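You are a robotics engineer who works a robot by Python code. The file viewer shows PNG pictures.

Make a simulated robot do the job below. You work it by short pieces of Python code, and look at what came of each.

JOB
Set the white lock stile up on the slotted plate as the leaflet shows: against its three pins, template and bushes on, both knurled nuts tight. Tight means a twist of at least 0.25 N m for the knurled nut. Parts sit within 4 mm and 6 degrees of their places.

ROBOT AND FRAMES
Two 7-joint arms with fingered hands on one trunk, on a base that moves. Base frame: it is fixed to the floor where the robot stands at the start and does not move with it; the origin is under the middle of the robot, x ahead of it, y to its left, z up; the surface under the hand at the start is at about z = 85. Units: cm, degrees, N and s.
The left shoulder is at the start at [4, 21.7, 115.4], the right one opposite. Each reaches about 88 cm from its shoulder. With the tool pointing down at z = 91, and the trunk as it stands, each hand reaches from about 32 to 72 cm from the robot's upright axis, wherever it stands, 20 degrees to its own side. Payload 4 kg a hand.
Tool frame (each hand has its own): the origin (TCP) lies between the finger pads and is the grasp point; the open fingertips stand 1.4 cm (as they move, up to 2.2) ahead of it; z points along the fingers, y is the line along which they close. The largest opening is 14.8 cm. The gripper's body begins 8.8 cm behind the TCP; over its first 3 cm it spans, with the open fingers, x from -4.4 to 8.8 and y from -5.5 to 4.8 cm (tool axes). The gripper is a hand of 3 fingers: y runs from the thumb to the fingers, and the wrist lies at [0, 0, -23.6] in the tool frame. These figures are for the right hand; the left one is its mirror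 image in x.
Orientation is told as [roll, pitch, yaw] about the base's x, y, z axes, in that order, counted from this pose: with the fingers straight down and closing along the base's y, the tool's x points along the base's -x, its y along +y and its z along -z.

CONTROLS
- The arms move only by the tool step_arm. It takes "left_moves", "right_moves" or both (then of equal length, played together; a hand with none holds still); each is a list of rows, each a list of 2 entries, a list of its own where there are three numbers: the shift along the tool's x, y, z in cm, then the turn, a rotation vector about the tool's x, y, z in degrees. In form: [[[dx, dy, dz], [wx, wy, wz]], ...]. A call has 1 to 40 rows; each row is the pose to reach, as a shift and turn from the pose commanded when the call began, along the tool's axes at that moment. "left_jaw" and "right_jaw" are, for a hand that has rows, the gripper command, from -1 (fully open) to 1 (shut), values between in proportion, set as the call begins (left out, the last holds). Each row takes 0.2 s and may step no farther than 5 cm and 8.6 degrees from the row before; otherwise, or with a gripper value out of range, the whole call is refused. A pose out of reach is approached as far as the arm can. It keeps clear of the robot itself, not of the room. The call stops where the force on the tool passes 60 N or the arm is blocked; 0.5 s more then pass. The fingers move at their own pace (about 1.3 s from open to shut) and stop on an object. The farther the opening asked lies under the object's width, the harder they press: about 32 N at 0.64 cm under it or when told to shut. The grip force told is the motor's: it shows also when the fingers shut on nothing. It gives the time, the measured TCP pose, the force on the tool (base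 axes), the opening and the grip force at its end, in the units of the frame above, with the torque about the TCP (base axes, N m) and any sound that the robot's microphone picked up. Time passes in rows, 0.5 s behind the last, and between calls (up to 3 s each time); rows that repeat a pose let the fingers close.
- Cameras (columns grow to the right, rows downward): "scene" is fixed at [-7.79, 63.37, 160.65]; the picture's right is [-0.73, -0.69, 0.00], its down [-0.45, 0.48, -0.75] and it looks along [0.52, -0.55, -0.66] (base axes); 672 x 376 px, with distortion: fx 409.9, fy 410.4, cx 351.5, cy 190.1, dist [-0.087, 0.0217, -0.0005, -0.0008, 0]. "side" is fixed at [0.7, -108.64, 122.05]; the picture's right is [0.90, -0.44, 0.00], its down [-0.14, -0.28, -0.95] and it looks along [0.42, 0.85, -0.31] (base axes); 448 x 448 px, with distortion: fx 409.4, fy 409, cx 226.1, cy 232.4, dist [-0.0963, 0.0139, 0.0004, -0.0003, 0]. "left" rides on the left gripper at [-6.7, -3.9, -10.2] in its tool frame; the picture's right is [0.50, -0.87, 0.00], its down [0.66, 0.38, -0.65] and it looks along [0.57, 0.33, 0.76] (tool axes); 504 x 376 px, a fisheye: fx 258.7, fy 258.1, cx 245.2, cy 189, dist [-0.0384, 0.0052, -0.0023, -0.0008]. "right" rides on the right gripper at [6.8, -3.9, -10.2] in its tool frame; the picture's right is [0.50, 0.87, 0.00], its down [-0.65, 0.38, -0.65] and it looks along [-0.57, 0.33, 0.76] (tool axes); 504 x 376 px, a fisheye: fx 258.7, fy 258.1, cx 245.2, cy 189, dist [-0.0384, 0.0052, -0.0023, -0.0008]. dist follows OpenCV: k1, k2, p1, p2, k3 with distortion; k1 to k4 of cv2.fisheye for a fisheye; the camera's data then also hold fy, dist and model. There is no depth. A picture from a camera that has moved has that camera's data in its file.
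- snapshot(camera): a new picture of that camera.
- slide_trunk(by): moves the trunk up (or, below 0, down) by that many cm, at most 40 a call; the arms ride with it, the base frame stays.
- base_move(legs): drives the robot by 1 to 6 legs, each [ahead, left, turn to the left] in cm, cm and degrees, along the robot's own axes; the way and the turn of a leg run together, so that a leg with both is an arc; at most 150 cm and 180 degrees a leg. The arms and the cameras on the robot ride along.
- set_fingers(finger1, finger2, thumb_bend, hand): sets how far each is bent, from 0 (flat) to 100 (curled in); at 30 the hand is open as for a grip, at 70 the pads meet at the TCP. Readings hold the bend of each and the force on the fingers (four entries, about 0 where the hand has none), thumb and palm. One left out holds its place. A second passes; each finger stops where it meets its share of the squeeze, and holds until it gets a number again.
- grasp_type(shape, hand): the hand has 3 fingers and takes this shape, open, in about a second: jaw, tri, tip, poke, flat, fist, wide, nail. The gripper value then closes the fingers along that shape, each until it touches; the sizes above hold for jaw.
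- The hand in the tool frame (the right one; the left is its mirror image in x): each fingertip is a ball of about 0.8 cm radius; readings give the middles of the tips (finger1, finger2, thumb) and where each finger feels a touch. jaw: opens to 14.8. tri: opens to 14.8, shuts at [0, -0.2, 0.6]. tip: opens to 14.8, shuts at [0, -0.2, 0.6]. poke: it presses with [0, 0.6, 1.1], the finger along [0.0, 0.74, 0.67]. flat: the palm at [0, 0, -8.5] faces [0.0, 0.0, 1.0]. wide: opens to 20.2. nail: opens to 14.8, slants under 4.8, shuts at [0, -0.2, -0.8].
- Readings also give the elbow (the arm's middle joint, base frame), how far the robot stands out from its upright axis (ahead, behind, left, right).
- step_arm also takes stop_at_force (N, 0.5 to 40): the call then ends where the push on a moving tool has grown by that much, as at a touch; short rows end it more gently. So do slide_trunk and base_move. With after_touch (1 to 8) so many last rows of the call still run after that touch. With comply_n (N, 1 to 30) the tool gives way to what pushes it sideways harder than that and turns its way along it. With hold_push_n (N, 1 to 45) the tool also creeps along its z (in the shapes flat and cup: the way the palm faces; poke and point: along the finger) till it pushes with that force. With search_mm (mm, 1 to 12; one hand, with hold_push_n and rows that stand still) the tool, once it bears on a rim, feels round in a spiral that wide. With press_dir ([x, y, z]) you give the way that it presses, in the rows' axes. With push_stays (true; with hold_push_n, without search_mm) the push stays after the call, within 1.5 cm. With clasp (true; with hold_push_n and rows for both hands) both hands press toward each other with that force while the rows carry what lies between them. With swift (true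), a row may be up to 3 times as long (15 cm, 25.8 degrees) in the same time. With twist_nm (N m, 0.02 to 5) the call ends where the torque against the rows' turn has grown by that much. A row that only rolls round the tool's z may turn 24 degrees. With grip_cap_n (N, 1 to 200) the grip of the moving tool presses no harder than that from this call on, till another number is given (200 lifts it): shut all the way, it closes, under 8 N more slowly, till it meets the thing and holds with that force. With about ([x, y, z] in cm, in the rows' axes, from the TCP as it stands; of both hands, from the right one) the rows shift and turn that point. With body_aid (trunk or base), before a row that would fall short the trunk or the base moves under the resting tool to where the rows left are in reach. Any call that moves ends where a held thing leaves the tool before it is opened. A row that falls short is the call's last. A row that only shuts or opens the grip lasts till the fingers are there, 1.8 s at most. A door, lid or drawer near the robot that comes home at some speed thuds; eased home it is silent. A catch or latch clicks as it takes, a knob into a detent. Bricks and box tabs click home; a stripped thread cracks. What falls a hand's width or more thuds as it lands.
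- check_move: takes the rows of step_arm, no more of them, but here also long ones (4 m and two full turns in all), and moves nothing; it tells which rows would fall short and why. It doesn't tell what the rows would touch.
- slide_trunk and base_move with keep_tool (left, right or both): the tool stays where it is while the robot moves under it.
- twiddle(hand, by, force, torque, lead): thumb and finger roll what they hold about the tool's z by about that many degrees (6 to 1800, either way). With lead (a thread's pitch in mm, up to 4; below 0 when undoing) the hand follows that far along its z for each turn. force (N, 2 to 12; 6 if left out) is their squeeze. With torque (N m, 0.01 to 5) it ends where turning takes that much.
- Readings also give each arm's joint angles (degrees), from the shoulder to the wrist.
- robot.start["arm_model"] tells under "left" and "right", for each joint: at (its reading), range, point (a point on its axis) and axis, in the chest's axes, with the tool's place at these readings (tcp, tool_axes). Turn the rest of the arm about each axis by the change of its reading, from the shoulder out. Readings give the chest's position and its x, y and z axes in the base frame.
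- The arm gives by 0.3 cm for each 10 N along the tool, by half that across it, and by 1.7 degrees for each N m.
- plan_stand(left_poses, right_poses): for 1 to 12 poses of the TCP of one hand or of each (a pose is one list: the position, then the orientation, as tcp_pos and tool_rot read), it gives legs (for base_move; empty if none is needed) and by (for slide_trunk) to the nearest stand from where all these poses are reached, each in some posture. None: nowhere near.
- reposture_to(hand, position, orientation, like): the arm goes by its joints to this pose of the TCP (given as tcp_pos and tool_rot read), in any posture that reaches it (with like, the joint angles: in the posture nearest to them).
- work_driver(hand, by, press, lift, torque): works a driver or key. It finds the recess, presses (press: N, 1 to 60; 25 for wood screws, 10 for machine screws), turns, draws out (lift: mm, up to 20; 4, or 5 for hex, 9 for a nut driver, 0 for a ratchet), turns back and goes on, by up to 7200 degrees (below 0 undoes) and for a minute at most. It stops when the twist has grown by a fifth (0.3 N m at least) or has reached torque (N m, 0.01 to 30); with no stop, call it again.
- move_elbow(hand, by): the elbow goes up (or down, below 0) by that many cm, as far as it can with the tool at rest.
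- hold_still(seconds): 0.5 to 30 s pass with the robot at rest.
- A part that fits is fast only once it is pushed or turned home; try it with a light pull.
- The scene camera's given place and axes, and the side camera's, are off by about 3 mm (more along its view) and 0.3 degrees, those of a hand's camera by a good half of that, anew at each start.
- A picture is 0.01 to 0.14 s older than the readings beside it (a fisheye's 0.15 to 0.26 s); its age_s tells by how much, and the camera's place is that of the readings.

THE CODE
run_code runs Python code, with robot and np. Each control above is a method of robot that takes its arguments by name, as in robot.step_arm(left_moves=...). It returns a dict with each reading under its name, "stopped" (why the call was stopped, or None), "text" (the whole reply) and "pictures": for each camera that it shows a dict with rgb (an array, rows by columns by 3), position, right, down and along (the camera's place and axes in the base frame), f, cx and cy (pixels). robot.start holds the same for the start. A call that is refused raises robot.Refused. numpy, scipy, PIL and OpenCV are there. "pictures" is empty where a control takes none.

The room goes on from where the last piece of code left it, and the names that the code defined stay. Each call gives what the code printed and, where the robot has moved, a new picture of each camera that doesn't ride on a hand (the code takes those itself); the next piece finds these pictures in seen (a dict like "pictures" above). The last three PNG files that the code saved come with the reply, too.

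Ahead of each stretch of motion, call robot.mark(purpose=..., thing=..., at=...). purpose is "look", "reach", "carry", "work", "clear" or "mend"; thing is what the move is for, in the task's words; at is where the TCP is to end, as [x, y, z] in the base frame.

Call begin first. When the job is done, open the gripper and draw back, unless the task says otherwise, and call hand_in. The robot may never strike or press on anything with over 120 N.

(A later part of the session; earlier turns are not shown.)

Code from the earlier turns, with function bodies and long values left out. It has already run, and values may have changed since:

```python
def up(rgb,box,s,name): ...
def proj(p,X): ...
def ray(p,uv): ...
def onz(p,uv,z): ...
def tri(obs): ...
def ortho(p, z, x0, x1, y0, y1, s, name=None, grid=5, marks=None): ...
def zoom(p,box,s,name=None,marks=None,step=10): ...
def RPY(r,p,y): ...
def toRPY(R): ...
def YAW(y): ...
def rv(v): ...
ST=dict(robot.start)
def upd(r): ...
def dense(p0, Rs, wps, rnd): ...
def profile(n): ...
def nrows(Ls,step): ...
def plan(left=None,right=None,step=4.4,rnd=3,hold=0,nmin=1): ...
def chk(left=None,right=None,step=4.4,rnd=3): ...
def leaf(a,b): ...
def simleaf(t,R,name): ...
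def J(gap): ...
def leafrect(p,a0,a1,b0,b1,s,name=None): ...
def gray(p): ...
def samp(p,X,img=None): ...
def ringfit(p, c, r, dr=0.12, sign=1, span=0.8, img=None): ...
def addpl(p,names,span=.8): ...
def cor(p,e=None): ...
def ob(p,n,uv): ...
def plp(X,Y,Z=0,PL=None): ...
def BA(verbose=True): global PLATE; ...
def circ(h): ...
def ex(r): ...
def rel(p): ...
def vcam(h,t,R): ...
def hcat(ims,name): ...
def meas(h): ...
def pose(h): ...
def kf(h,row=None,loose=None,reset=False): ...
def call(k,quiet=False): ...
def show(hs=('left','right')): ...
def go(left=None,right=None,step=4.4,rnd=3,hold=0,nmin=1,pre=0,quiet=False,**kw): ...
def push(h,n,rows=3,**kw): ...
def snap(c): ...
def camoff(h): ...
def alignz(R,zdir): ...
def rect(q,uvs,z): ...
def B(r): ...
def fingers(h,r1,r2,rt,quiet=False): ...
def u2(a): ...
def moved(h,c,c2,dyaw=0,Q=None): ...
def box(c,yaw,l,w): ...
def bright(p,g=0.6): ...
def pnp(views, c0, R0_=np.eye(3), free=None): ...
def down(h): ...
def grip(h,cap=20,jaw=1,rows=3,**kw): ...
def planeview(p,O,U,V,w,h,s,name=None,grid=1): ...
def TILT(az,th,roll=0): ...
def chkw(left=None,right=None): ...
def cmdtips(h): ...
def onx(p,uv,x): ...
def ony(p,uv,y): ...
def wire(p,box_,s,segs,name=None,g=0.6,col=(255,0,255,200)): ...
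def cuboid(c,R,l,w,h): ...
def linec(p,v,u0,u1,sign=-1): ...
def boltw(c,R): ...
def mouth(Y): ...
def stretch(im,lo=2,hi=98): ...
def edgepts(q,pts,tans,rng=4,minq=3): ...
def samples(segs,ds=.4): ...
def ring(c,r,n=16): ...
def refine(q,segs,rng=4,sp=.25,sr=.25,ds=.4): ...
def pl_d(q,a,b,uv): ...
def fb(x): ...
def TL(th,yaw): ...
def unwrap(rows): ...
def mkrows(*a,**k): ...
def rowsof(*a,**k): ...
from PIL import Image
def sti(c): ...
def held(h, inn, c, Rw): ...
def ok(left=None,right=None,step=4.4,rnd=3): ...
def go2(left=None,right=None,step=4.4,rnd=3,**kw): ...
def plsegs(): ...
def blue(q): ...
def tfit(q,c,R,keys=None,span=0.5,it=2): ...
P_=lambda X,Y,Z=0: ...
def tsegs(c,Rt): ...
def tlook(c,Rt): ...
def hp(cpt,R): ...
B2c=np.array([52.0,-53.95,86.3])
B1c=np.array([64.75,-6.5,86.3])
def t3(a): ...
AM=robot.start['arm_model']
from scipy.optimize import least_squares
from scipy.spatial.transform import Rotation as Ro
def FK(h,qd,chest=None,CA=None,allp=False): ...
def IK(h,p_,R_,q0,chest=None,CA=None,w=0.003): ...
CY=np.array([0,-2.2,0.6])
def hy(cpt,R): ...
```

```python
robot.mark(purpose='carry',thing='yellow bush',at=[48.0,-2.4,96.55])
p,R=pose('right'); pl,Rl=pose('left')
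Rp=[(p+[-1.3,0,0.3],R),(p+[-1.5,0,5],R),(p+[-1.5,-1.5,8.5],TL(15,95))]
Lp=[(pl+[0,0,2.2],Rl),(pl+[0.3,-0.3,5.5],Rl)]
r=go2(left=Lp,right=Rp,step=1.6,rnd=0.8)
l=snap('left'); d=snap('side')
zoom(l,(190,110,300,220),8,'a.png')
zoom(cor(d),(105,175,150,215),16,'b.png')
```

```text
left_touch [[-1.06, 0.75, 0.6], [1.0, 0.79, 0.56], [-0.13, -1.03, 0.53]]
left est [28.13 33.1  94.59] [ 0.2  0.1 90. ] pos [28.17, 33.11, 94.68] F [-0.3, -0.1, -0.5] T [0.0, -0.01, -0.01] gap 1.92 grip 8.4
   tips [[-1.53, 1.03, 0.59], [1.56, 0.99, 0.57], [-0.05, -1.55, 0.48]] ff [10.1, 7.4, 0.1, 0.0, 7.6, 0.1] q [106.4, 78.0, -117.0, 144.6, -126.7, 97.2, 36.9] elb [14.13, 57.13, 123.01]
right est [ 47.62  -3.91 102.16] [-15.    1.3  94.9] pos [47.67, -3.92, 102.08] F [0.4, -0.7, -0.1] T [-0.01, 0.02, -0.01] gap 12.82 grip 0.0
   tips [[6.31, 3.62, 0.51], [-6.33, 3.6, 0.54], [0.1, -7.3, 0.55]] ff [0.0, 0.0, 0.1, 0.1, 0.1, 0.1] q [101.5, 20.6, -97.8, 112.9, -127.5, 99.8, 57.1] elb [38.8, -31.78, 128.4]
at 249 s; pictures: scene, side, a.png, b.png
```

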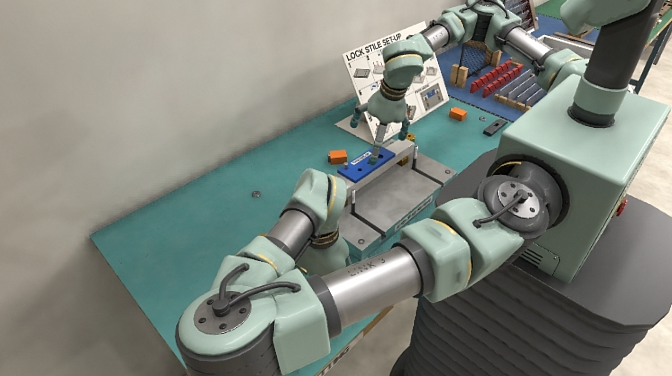

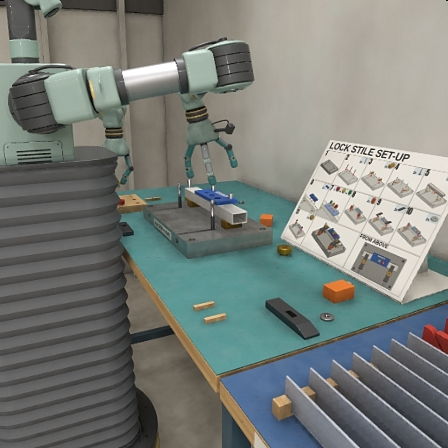

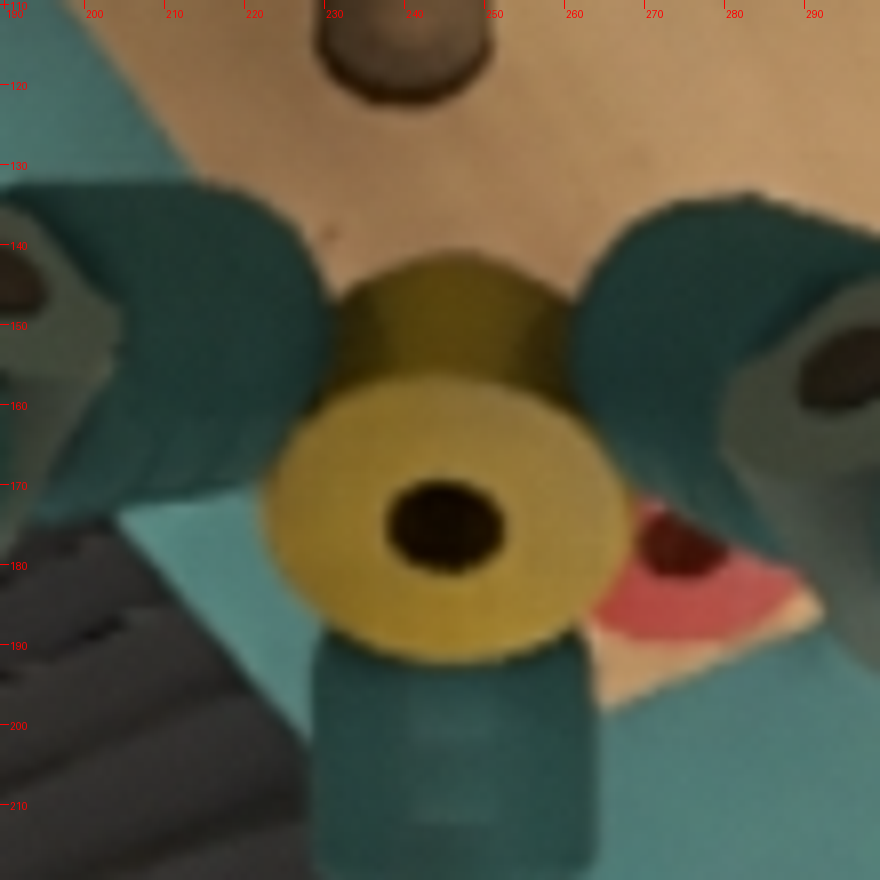

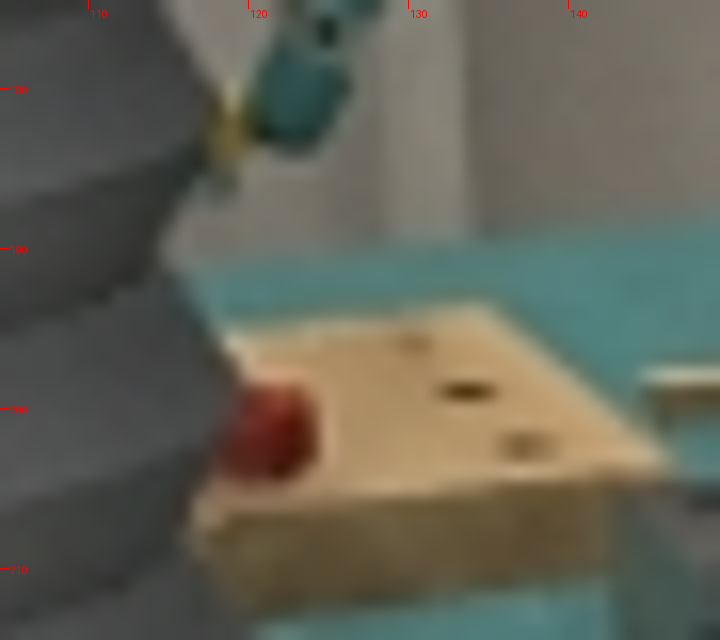

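```python
RB1=TILT(53.5,43,180)
Rp=[([48,-16,104],TILT(25,25,110)),([50,-27,104],TILT(45,38,150)),([52,-29,103],RB1)]
Lp=[([31,28,100.5],YAW(90)),([42,10,102],YAW(90)),([47.5,-1,101],YAW(90)),([48.0,-2.4,98.3],YAW(90))]
k=plan(left=Lp,right=Rp,step=3.6); print(len(k['left_moves']))
r=go2(left=Lp,right=Rp,step=3.6,right_jaw=J(6.5))
l=snap('left'); d=snap('side')
Image.fromarray(l['rgb']).resize((1008,752),Image.LANCZOS).save('l.png')
zoom(cor(d),(190,170,240,210),16,'b.png')
```

```text
24
   left_touch [[-1.0, 0.77, 0.57], [0.95, 0.67, 0.57], [-0.03, -1.03, 0.58]]
left est [47.99 -2.5  98.22] [ 0.2  0.  90. ] pos [47.99, -2.54, 98.18] F [-0.5, -0.3, -0.2] T [-0.01, -0.01, -0.02] gap 1.81 grip 7.9
   tips [[-1.53, 1.03, 0.59], [1.56, 0.99, 0.57], [0.05, -1.58, 0.59]] ff [9.4, 7.7, 0.1, 0.0, 6.8, 0.0] q [99.5, 8.7, -102.1, 91.3, -109.4, 94.9, 52.2] elb [40.21, 24.17, 126.78]
right est [ 51.93 -29.12 103.06] [   0.2   43.1 -126.5] pos [51.92, -29.13, 103.06] F [-0.8, -0.5, -0.5] T [-0.02, 0.01, 0.01] gap 6.37 grip 0.1
   tips [[3.54, 1.94, 0.57], [-3.5, 2.06, 0.61], [0.04, -4.1, 0.63]] ff [0.1, 0.1, 0.0, 0.0, 0.0, 0.0] q [102.4, 72.4, -107.0, 109.3, -84.7, 50.3, -128.5] elb [17.61, -55.63, 123.56]
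at 255 s; pictures: scene, side, l.png, b.png
```

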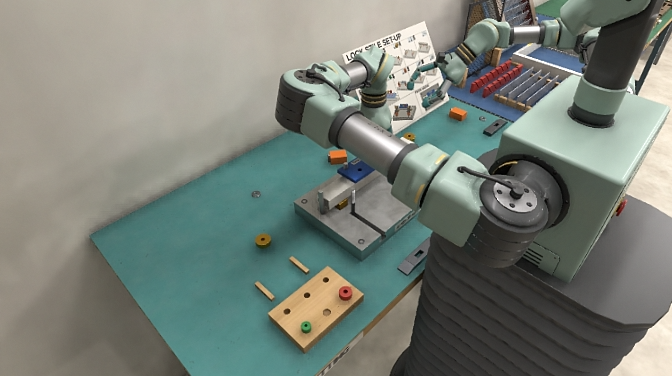

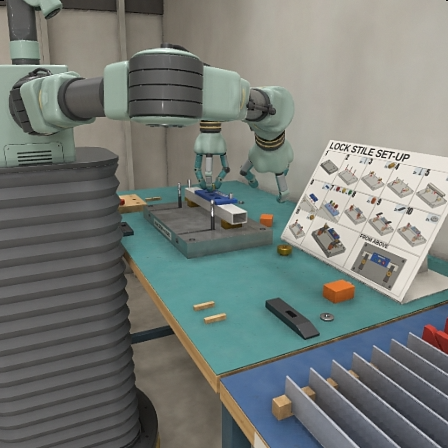

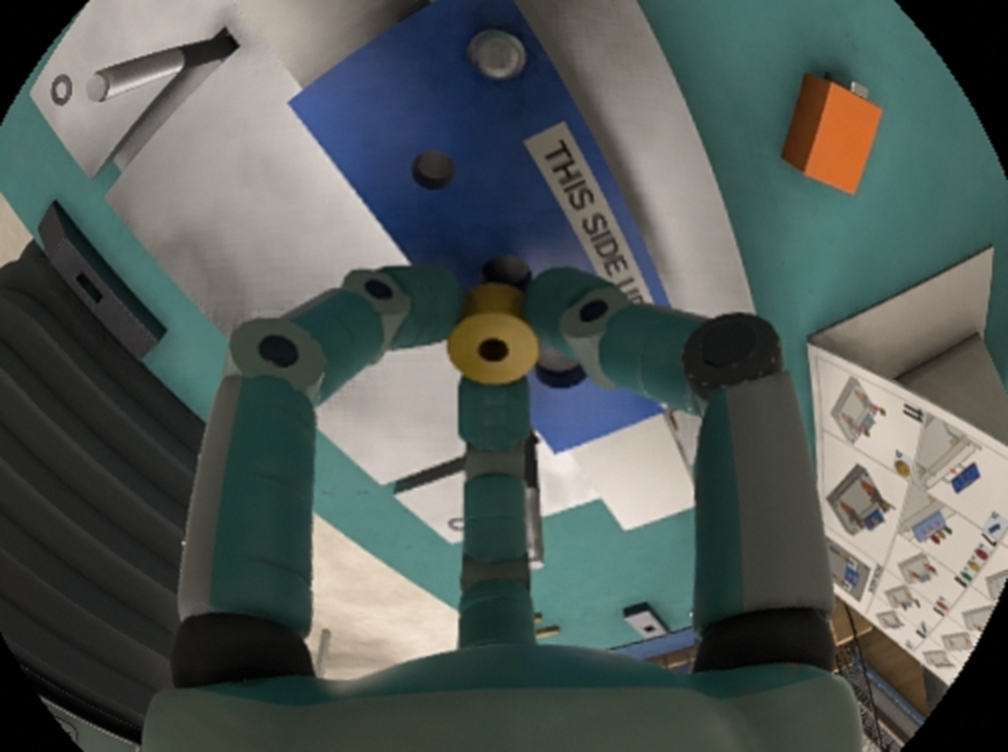

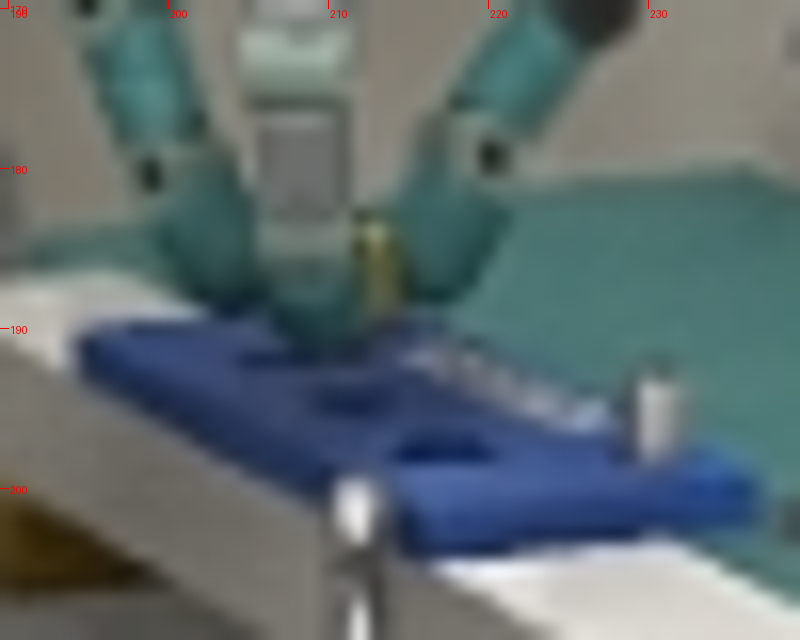

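```python
from scipy.ndimage import map_coordinates,gaussian_filter
def cedges(q,c,r,ang,nrm=None,rng=2.5,chan=None):
    # sub-pixel edge points near the projected circle
    a=q['rgb'].astype(float); nrm=np.array([0,0,1.]) if nrm is None else nrm
    e1=np.cross([0,1.,0],nrm); e1/=np.linalg.norm(e1); e2=np.cross(nrm,e1)
    out=[]
    for t in np.radians(ang):
        dv=np.cos(t)*e1+np.sin(t)*e2; tv_=-np.sin(t)*e1+np.cos(t)*e2
        u0=np.array(proj(q,c+r*dv)).ravel(); ut=np.array(proj(q,c+r*dv+0.02*tv_)).ravel()-u0
        n=np.array([ut[1],-ut[0]]); n/=np.linalg.norm(n)
        ss=np.arange(-rng,rng+.01,0.125); P=u0[None]+ss[:,None]*n[None]
        ims=[a[...,i] for i in range(3)] if chan is None else [chan]
        g=sum(np.gradient(gaussian_filter(map_coordinates(im,[P[:,1],P[:,0]],order=1,mode='nearest'),3))**2 for im in ims)
        i=np.argmax(g[2:-2])+2; out.append((t,P[i],n,np.sqrt(g[i])*8))
    return out
def cfit(q,c,r,ang,free=(0,1),rfree=False,nrm=None,rng=3,chan=None,it=3,verbose=True):
    c=np.array(c,float); nrm=np.array([0,0,1.]) if nrm is None else nrm
    e1=np.cross([0,1.,0],nrm); e1/=np.linalg.norm(e1); e2=np.cross(nrm,e1)
    for i in range(it):
        E=cedges(q,c,r,ang,nrm,rng if i==0 else 1.6,chan)
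        def f(x):
            cc=c.copy(); cc[list(free)]+=x[:len(free)]; r_=r+(x[-1] if rfree else 0)
            return np.array([(np.array(proj(q,cc+r_*(np.cos(t)*e1+np.sin(t)*e2))).ravel()-P)@n for t,P,n,g in E])
        s_=least_squares(f,np.zeros(len(free)+rfree),loss='soft_l1',f_scale=0.3)
        c[list(free)]+=s_.x[:len(free)]; r+=s_.x[-1] if rfree else 0
    if verbose: print('cfit',c.round(2),round(r,3),'res',np.median(abs(s_.fun)).round(2),np.abs(s_.fun).max().round(2))
    return c,r
q=rel(l); p,R=pose('left')
A=np.arange(0,360,10)
top0=p+R@[0,0.15,0.1]
bt,rb=cfit(q,top0,1.2,A,rfree=True)
bi,ri=cfit(q,top0,0.4,A,rfree=True)
cam=q['position']; az=np.degrees(np.arctan2(cam[1]-bt[1],cam[0]-bt[0])); print(az)
bb,_=cfit(q,bt-[0,0,1.5],1.2,np.arange(az-40,az+41,5),free=(0,1))
hg,_=cfit(q,[48.05,1.6,94.85],0.6,A,rfree=True,chan=blue(q),rng=5)
hy_,_=cfit(q,[48.05,-2.4,94.85],0.8,np.arange(az-80,az+81,8),chan=blue(q),rng=5)
hr,_=cfit(q,[48.05,-6.4,94.85],1.0,np.arange(170,330,8),chan=blue(q),rng=5)
sg=ring(bt,rb,24)+ring(bb,1.2,24)+ring(hg,0.6,24)+ring(hy_,0.8,24)+ring(hr,1.0,24)
wire(q,(190,65,310,205),7,sg,'a.png')
```

```text
cfit [47.9  -2.55 98.12] 1.143 res 0.25 0.58
cfit [47.91 -2.56 98.12] 0.373 res 0.09 0.55
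60.06761958839693
cfit [47.87 -2.67 96.62] 1.2 res 0.14 0.76
cfit [48.33  1.47 94.85] 0.587 res 0.09 0.36
cfit [48.32 -2.56 94.85] 0.8 res 0.22 0.64
cfit [48.33 -6.54 94.85] 1.0 res 0.12 0.74
at 255 s; pictures: a.png
```

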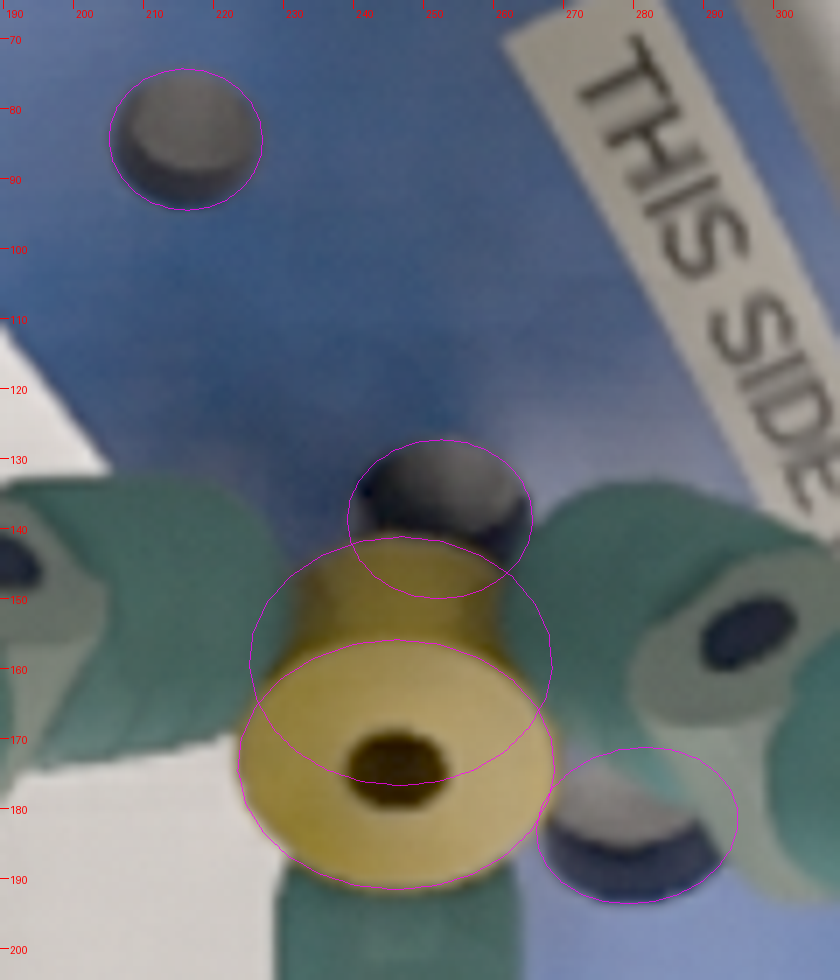

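```python
def bush_down(dd,zf=96.3,f=2.5):
    p,R=pose('left'); dd=np.array([dd[0],dd[1],0])
    r=go(left=[(p+dd+[0,0,-0.3],R),(np.r_[(p+dd)[:2],zf],R)],step=0.22,rnd=0.05,stop_at_force=f)
    l=snap('left'); zoom(l,(170,65,330,225),6,'a.png'); return l
l=bush_down([0.41,0.02])
```

```text
STOPPED stopped in row 12 (left hand): the force on the tool changed by as much as was asked; the commanded pose now l
   left_touch [[-0.91, 0.81, 0.65], [0.92, 0.68, 0.58], [-0.03, -1.08, 0.74]]
left est [48.36 -2.44 96.52] [ 0.2 -0.1 90. ] pos [48.36, -2.39, 96.52] F [1.0, -0.2, -1.3] T [0.0, 0.0, -0.02] gap 1.82 grip 10.8
   tips [[-1.41, 1.06, 0.62], [1.56, 0.99, 0.57], [-0.01, -1.64, 0.49]] ff [11.5, 9.6, 0.0, 0.1, 9.1, 0.0] q [97.8, 8.5, -103.0, 90.4, -110.3, 93.6, 52.2] elb [40.17, 24.21, 125.42]
at 258 s; pictures: scene, side, a.png
```

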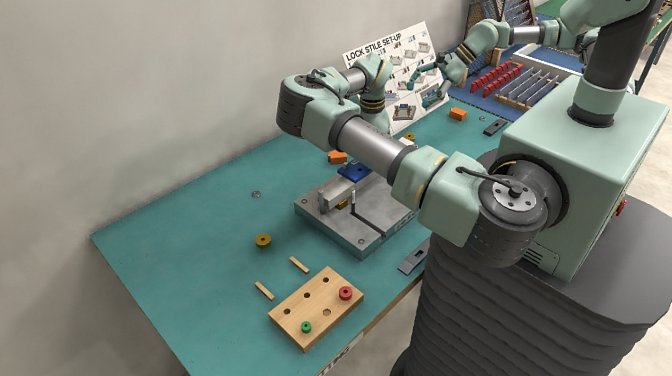

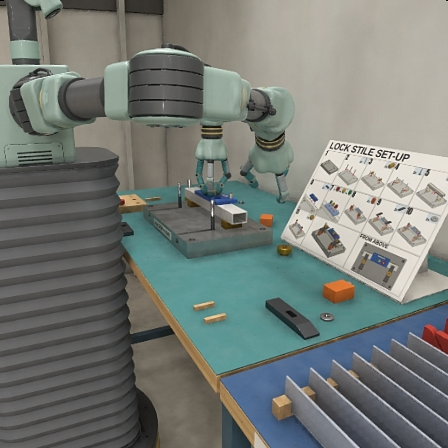

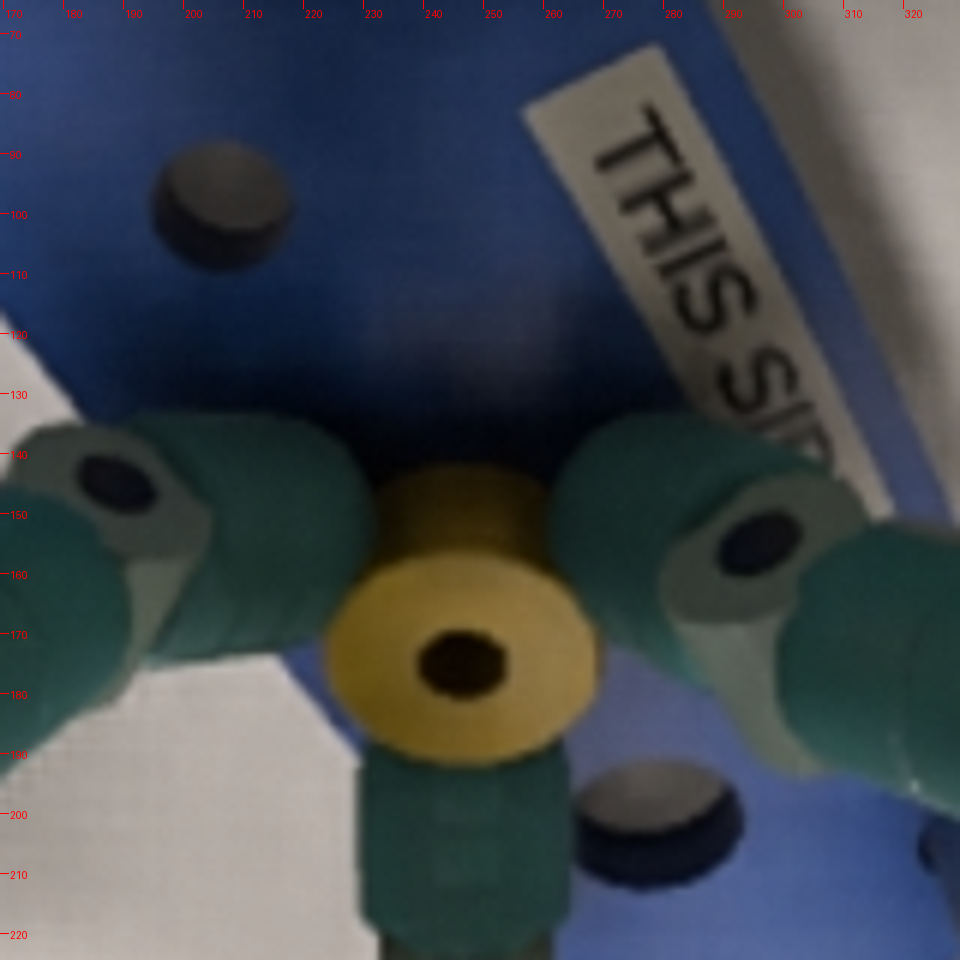

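```python
p,R=pose('left')
robot.mark(purpose='reach',thing='green bush',at=[27.8,38.85,89.05])
Lp=[(p+[0,0,4.5],R),([41,12,101.5],YAW(78)),([28.6,37,97],YAW(60)),([27.8,38.85,93],YAW(60)),([27.8,38.85,89.05],YAW(60))]
r=go2(left=Lp,step=4.0,rnd=2.5,pre=2,left_jaw=J(4.2))
l=snap('left'); q=rel(l); p,R=pose('left')
g_,rg_=cfit(q,[27.8,38.85,88.94],0.95,A,rfree=True,rng=5); print(R.T@(g_-p))
Image.fromarray(l['rgb']).resize((756,564),Image.LANCZOS).save('l.png')
```

```text
left est [27.74 38.71 89.04] [-0.2 -0.1 60.3] pos [27.73, 38.68, 89.04] F [-0.2, -0.8, -0.4] T [0.03, 0.01, -0.01] gap 4.28 grip 0.1
   tips [[-2.56, 1.49, 0.67], [2.49, 1.4, 0.53], [0.01, -2.92, 0.57]] ff [0.0, 0.1, 0.0, 0.0, 0.1, 0.0] q [103.1, 87.0, -124.8, 137.4, -132.4, 88.9, -3.6] elb [8.53, 57.83, 121.03]
cfit [27.91 38.78 88.94] 0.97 res 0.2 0.98
[-0.1433464  -0.10720503  0.1022622 ]
at 264 s; pictures: scene, side, l.png
```

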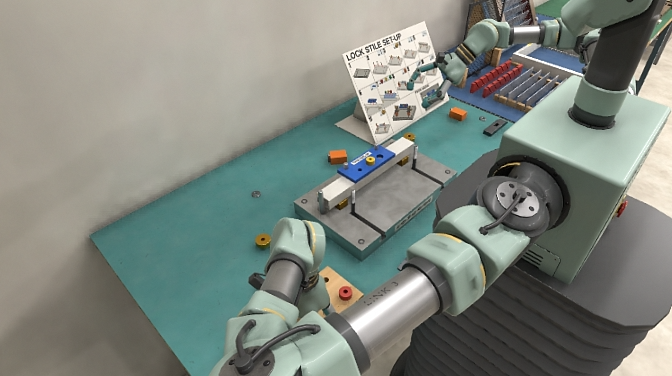

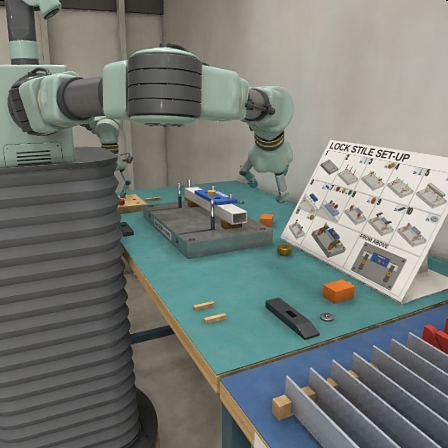

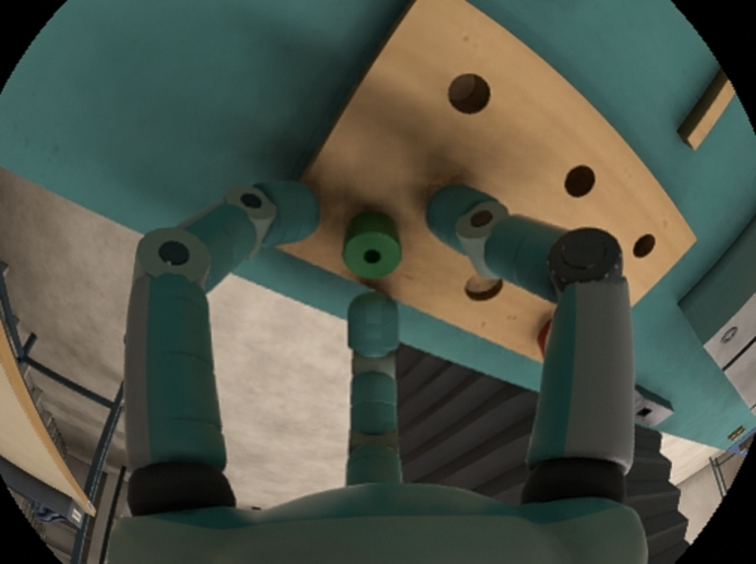

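```python
p,R=pose('left'); pc=p+R@np.array([-0.19,-0.18,0])
r=go(left=[(pc,R)],left_jaw=1,grip_cap_n=12,hold=5)
assert ST['left_grip_force']>5 and ST['left_finger_gap']>1.1
robot.mark(purpose='carry',thing='green bush',at=[48.35,1.5,96.5])
p,R=pose('left')
Lp=[(p+[0,0,4.0],R),([31,33,99.5],YAW(60)),([43,12,102],YAW(60)),([48.0,2.6,101],YAW(60)),([48.38,1.53,98.15],YAW(60))]
r=go2(left=Lp,step=3.6,rnd=2)
def bush_look(rh,rhole,hole,other=()):
    l=snap('left'); q=rel(l); p,R=pose('left')
    top0=p+R@[0,0.1,0.1]
    bt,rb=cfit(q,top0,rh,A,rfree=True,rng=4)
    cam=q['position']; az=np.degrees(np.arctan2(cam[1]-bt[1],cam[0]-bt[0]))
    bb,_=cfit(q,bt-[0,0,1.55],rb,np.arange(az-35,az+36,5))
    hh,_=cfit(q,hole,rhole,np.arange(az-80,az+81,8),chan=blue(q),rng=4)
    sg=ring(bt,rb,24)+ring(bb,rb,24)+ring(hh,rhole,24)
    wire(q,(180,85,320,225),7,sg,'a.png'); return q,bt,bb,hh
q,bt,bb,hh=bush_look(0.95,0.6,[48.33,1.47,94.85])
```

```text
left_mean force [-0.3, 0.54, 0.39]
   left_touch [[-0.85, 0.54, 0.57], [0.9, 0.43, 0.57], [-0.05, -1.04, 0.47]]
   right_mean force [0.07, 0.08, 0.22]
left est [27.94 38.82 88.94] [-0.2 -0.1 60.3] pos [27.89, 38.87, 88.83] F [-0.8, 1.7, -0.5] T [0.01, 0.01, -0.02] gap 1.53 grip 12.1
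   tips [[-1.42, 0.69, 0.58], [1.21, 0.66, 0.63], [0.05, -1.56, 0.52]] ff [11.6, 10.7, 0.0, 0.0, 9.3, 0.0] q [103.0, 86.7, -124.6, 136.8, -132.1, 88.8, -3.8] elb [8.85, 58.05, 120.24]
   left_touch [[-0.96, 0.57, 0.53], [0.88, 0.5, 0.6], [0.07, -0.85, 0.54]]
left est [48.12  1.47 98.14] [-0.1 -0.3 59.7] pos [48.03, 1.45, 98.14] F [-0.4, 0.1, -0.5] T [-0.02, 0.0, 0.01] gap 1.53 grip 12.1
   tips [[-1.31, 0.7, 0.63], [1.32, 0.87, 0.57], [0.11, -1.47, 0.53]] ff [12.1, 11.1, 0.0, 0.1, 9.2, 0.1] q [98.6, 14.7, -101.0, 96.2, -112.3, 96.6, 20.5] elb [39.7, 27.86, 126.25]
cfit [47.98  1.35 98.04] 0.975 res 0.2 1.05
cfit [47.92  1.29 96.49] 0.975 res 0.61 0.99
cfit [48.28  1.48 94.85] 0.6 res 0.21 0.55
at 270 s; pictures: scene, side, a.png
```

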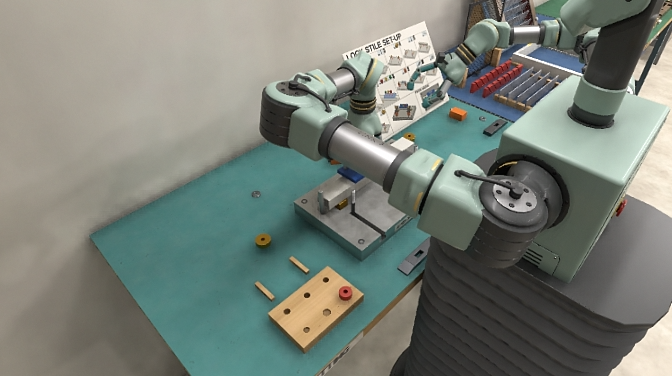

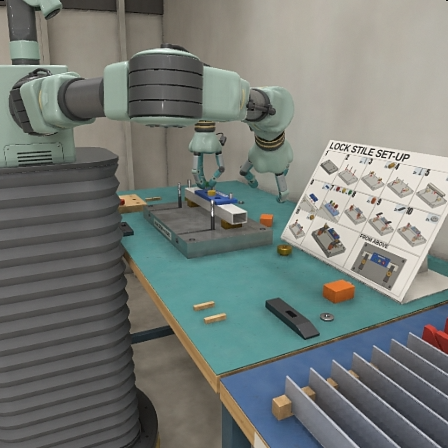

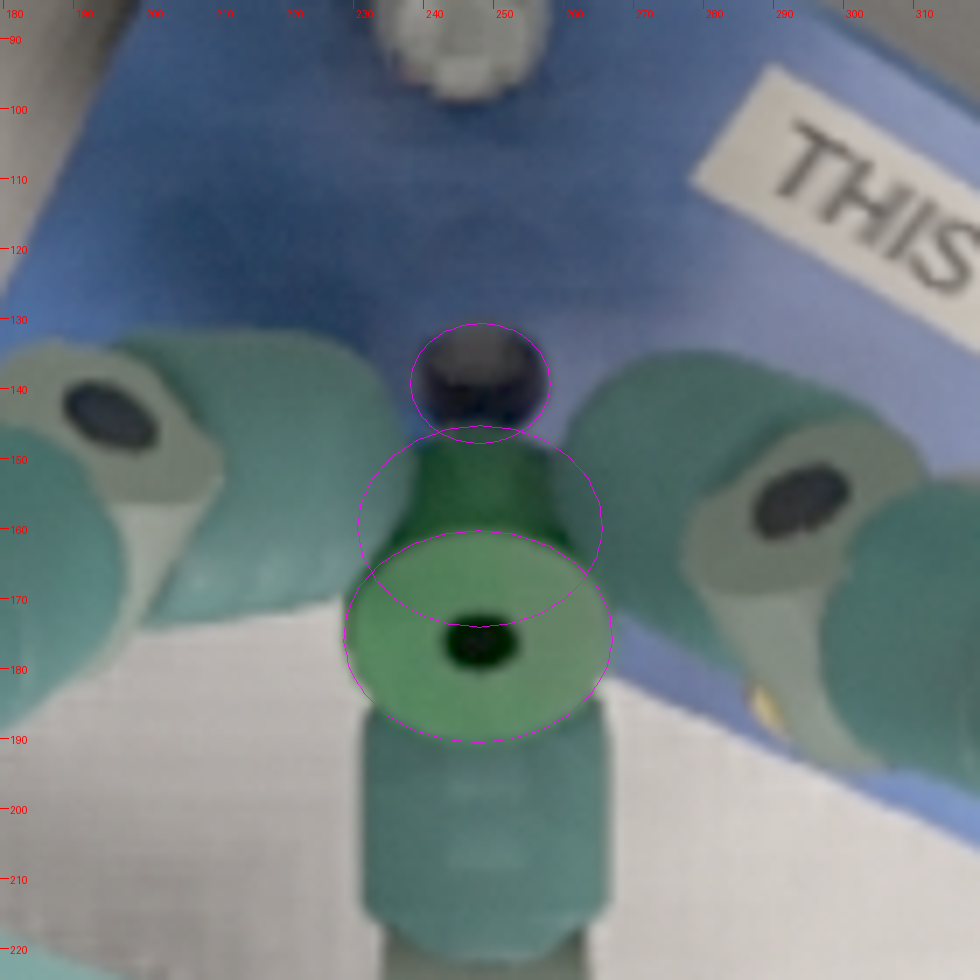

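```python
l=bush_down([0.28,0.12],zf=96.2)
```

```text
STOPPED stopped in row 9 (left hand): the force on the tool changed by as much as was asked; the commanded pose now li
   left_touch [[-0.94, 0.57, 0.66], [0.83, 0.54, 0.65], [0.07, -0.9, 0.45]]
left est [48.41  1.51 97.09] [-0.1 -0.3 59.7] pos [48.57, 1.48, 97.11] F [-0.3, -1.7, 1.8] T [-0.01, -0.01, 0.0] gap 1.53 grip 12.3
   tips [[-1.27, 0.81, 0.61], [1.32, 0.87, 0.57], [0.11, -1.47, 0.53]] ff [12.7, 11.6, 0.0, 0.0, 9.8, 0.0] q [97.6, 14.5, -101.5, 95.1, -112.8, 95.7, 20.1] elb [39.82, 27.64, 125.52]
at 272 s; pictures: scene, side, a.png
```

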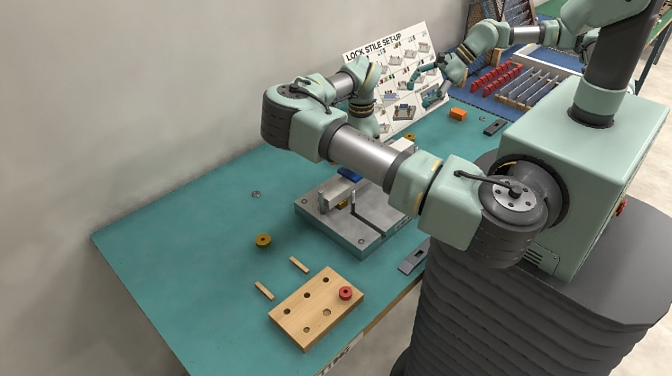

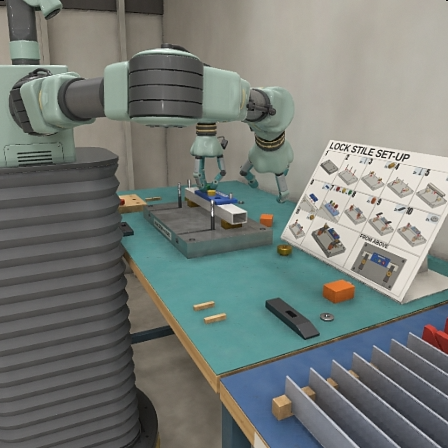

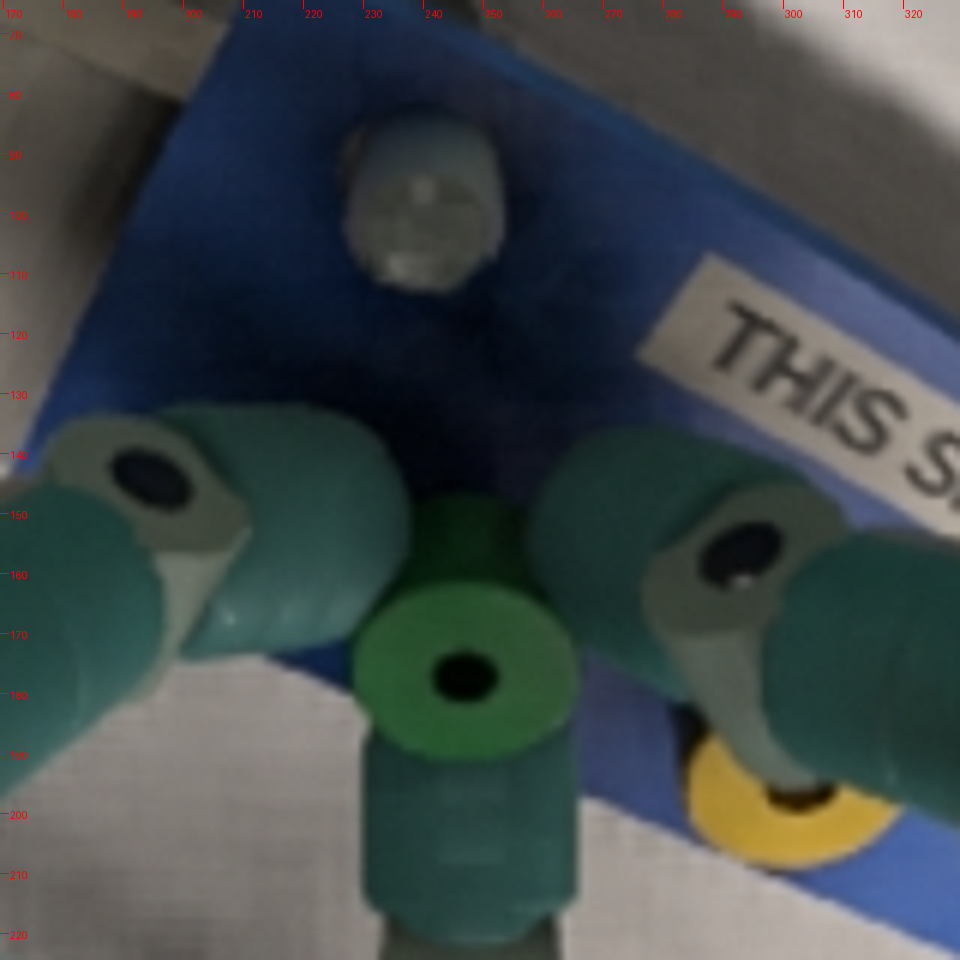

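```python
qn=rel(l); p,R=pose('left')
a0=[onz(q,u,94.85) for u in [(288.3,93.7),(277.8,110.3)]]; a1=[onz(qn,u,94.85) for u in [(287,106.5),(275.3,123.7)]]
print(np.round(a0,2),np.round(a1,2))
sh=np.mean(a1,0)-np.mean(a0,0); print('hole now',hh+sh)
bt2,rb=cfit(qn,p+R@[0,0.1,0.05],0.96,A,rfree=True,rng=4)
bi2,_=cfit(qn,p+R@[0,0.1,0.05],0.3,A,rfree=True,rng=4)
bb2,_=cfit(qn,bt2-[0,0,1.55],rb,np.arange(5,56,5))
r=robot.hold_still(seconds=0.5) if False else None
print(ST['left_ft_force'],ST['left_wrist_torque'])
```

```text
[[51.97  1.06 94.85]
 [50.8   1.   94.85]] [[51.85  1.09 94.85]
 [50.67  1.06 94.85]]
hole now [48.15231259  1.52568463 94.85      ]
cfit [48.23  1.41 97.04] 0.958 res 0.23 1.27
cfit [48.21  1.4  97.04] 0.277 res 0.1 0.3
cfit [48.15  1.35 95.49] 0.958 res 0.19 0.92
[-0.3, -1.7, 1.8] [-0.01, -0.01, 0.0]
at 272 s; pictures: none, as the robot has not moved
```

```python
p,R=pose('left')
r=go(left=[(p+[-0.05,0.17,0],R)],step=0.06,hold=5,hold_push_n=2.5)
l=snap('left'); zoom(l,(170,65,330,225),6,'a.png')
```

```text
left_mean force [0.08, -0.36, 2.13]
   left_touch [[-0.92, 0.6, 0.56], [0.9, 0.52, 0.64], [0.01, -0.95, 0.55]]
   right_mean force [0.39, -0.25, 0.08]
left est [48.4   1.64 97.05] [-0.2 -0.3 59.7] pos [48.49, 1.55, 97.05] F [0.8, 0.1, 1.6] T [-0.02, -0.03, -0.02] gap 1.53 grip 11.9
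   tips [[-1.27, 0.81, 0.61], [1.32, 0.87, 0.57], [0.11, -1.47, 0.53]] ff [12.7, 12.1, 0.0, 0.0, 10.1, 0.0] q [97.6, 14.8, -101.6, 95.3, -112.8, 95.6, 20.0] elb [40.09, 28.05, 125.35]
at 274 s; pictures: scene, side, a.png
```

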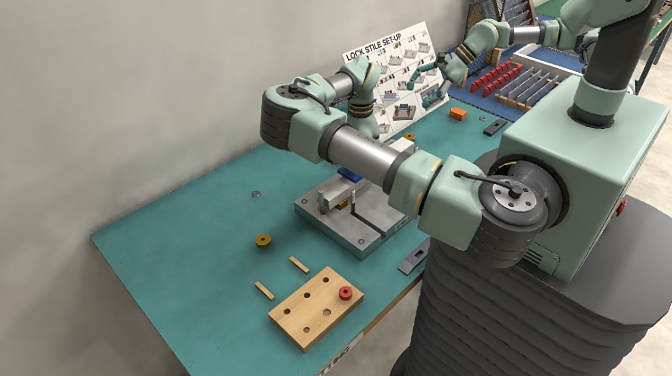

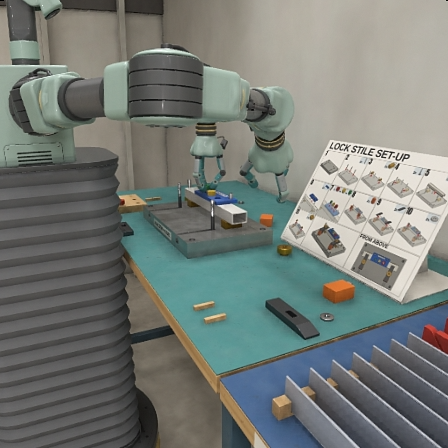

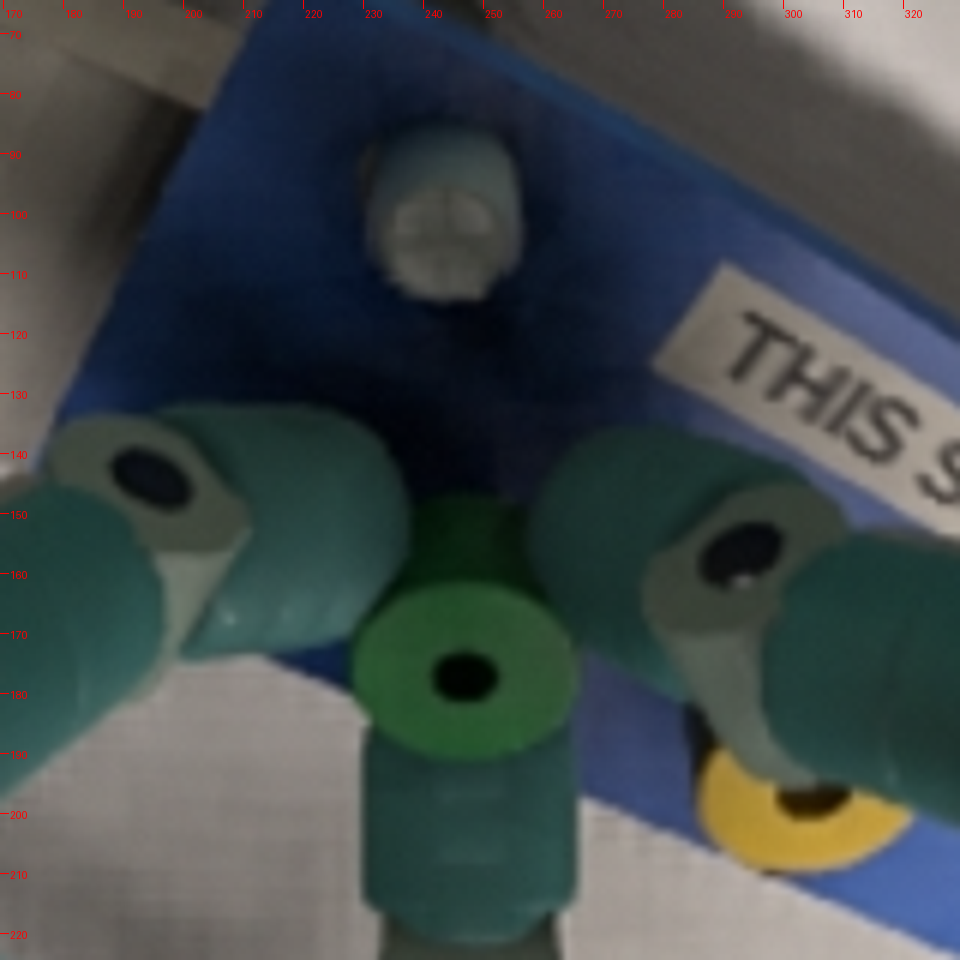

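```python
p,R=pose('left')
r=go(left=[(p+[-0.19,-0.11,0],R)],step=0.06,hold=5,hold_push_n=2.5)
l=snap('left'); zoom(l,(170,65,330,225),6,'a.png')
```

```text
left_mean force [0.04, 0.08, 0.45]
   left_touch [[-0.94, 0.6, 0.73], [0.87, 0.49, 0.83], [0.04, -0.9, 0.53]]
   right_mean force [0.19, 0.02, -0.12]
left est [48.25  1.54 96.53] [-0.2 -0.3 59.7] pos [48.33, 1.56, 96.53] F [0.8, 0.0, 3.6] T [0.0, 0.02, -0.01] gap 1.54 grip 11.6
   tips [[-1.27, 0.81, 0.61], [1.32, 0.87, 0.57], [0.11, -1.47, 0.53]] ff [15.1, 14.6, 0.0, 0.1, 9.5, 0.0] q [97.0, 14.7, -101.7, 95.7, -113.3, 95.2, 20.7] elb [39.86, 28.1, 125.28]
at 276 s; pictures: scene, side, a.png
```

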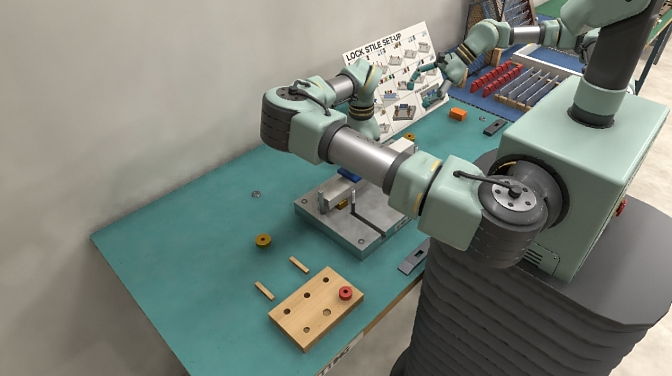

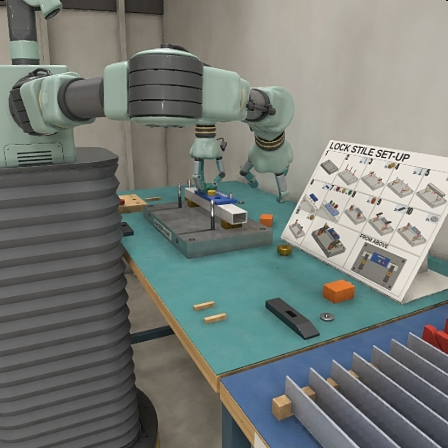

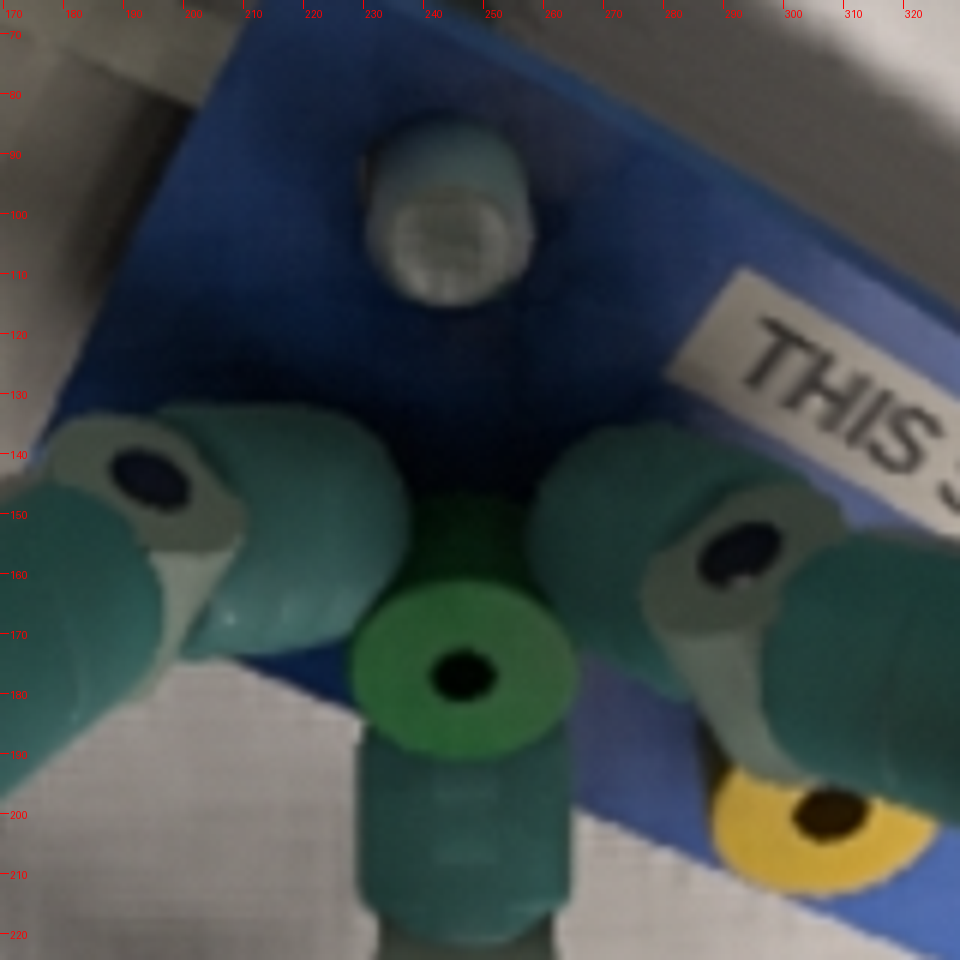

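```python
p,R=pose('left')
robot.mark(purpose='reach',thing='red bush',at=[27.8,27.8,89.05])
Lp=[(p+[0,0,4.6],R),([42,13,101.5],YAW(85)),([32.5,27.3,96.5],YAW(120))]
r=go2(left=Lp,step=4.0,rnd=2.5,pre=2,left_jaw=J(4.5))
print(ST['robot x, y, heading'])
r=robot.base_move(legs=[[-4,0,0]]); upd(r); print(r['stopped'],ST['robot x, y, heading'],ST['chest position'])
kf('left',reset=True); kf('right',reset=True); show()
l=snap('left'); q=rel(l)
rd,rr_=cfit(q,[27.8,27.8,88.94],1.35,A,rfree=True,rng=6)
zoom(l,(100,20,400,300),3,'a.png',marks=None)
s=snap('scene'); zoom(cor(s),(325,130,415,190),10,'b.png')
```

```text
left est [32.49 27.44 96.26] [  0.2   0.2 120.2] pos [32.49, 27.47, 96.22] F [0.2, -0.1, -0.5] T [-0.01, -0.01, -0.02] gap 4.33 grip 0.1
   tips [[-2.63, 1.45, 0.62], [2.71, 1.58, 0.59], [0.04, -3.0, 0.54]] ff [0.0, 0.1, 0.0, 0.0, 0.0, 0.0] q [95.4, 65.0, -100.0, 140.2, -124.3, 102.2, 73.5] elb [22.24, 53.55, 122.45]
[0.3, -0.34, -0.0]
None [-3.84, -0.2, -0.1] [-3.37, 0.01, 121.26]
left est [28.71 27.37 96.17] [  0.3   0.  120.2] pos [28.71, 27.37, 96.17] F [0.5, -0.6, 0.8] T [-0.02, 0.02, -0.04] gap 4.33 grip 0.1
   tips [[-2.63, 1.45, 0.62], [2.71, 1.58, 0.59], [0.04, -3.0, 0.54]] ff [0.1, 0.0, 0.1, 0.0, 0.1, 0.0] q [95.5, 65.0, -100.0, 140.0, -124.2, 102.3, 73.4] elb [18.12, 53.44, 122.57]
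right est [ 48.09 -28.96 102.99] [-1.000e-01  4.300e+01 -1.267e+02] pos [48.09, -28.96, 102.99] F [0.7, 0.6, -0.1] T [0.02, 0.01, 0.02] gap 6.37 grip 0.0
   tips [[3.54, 1.94, 0.57], [-3.5, 2.06, 0.61], [0.04, -4.1, 0.63]] ff [0.0, 0.0, 0.0, 0.0, 0.0, 0.1] q [102.2, 72.2, -107.0, 108.9, -84.4, 50.3, -128.8] elb [13.74, -55.62, 123.25]
cfit [28.16 27.85 88.94] 1.362 res 0.27 0.78
at 283 s; pictures: scene, side, a.png, b.png
```

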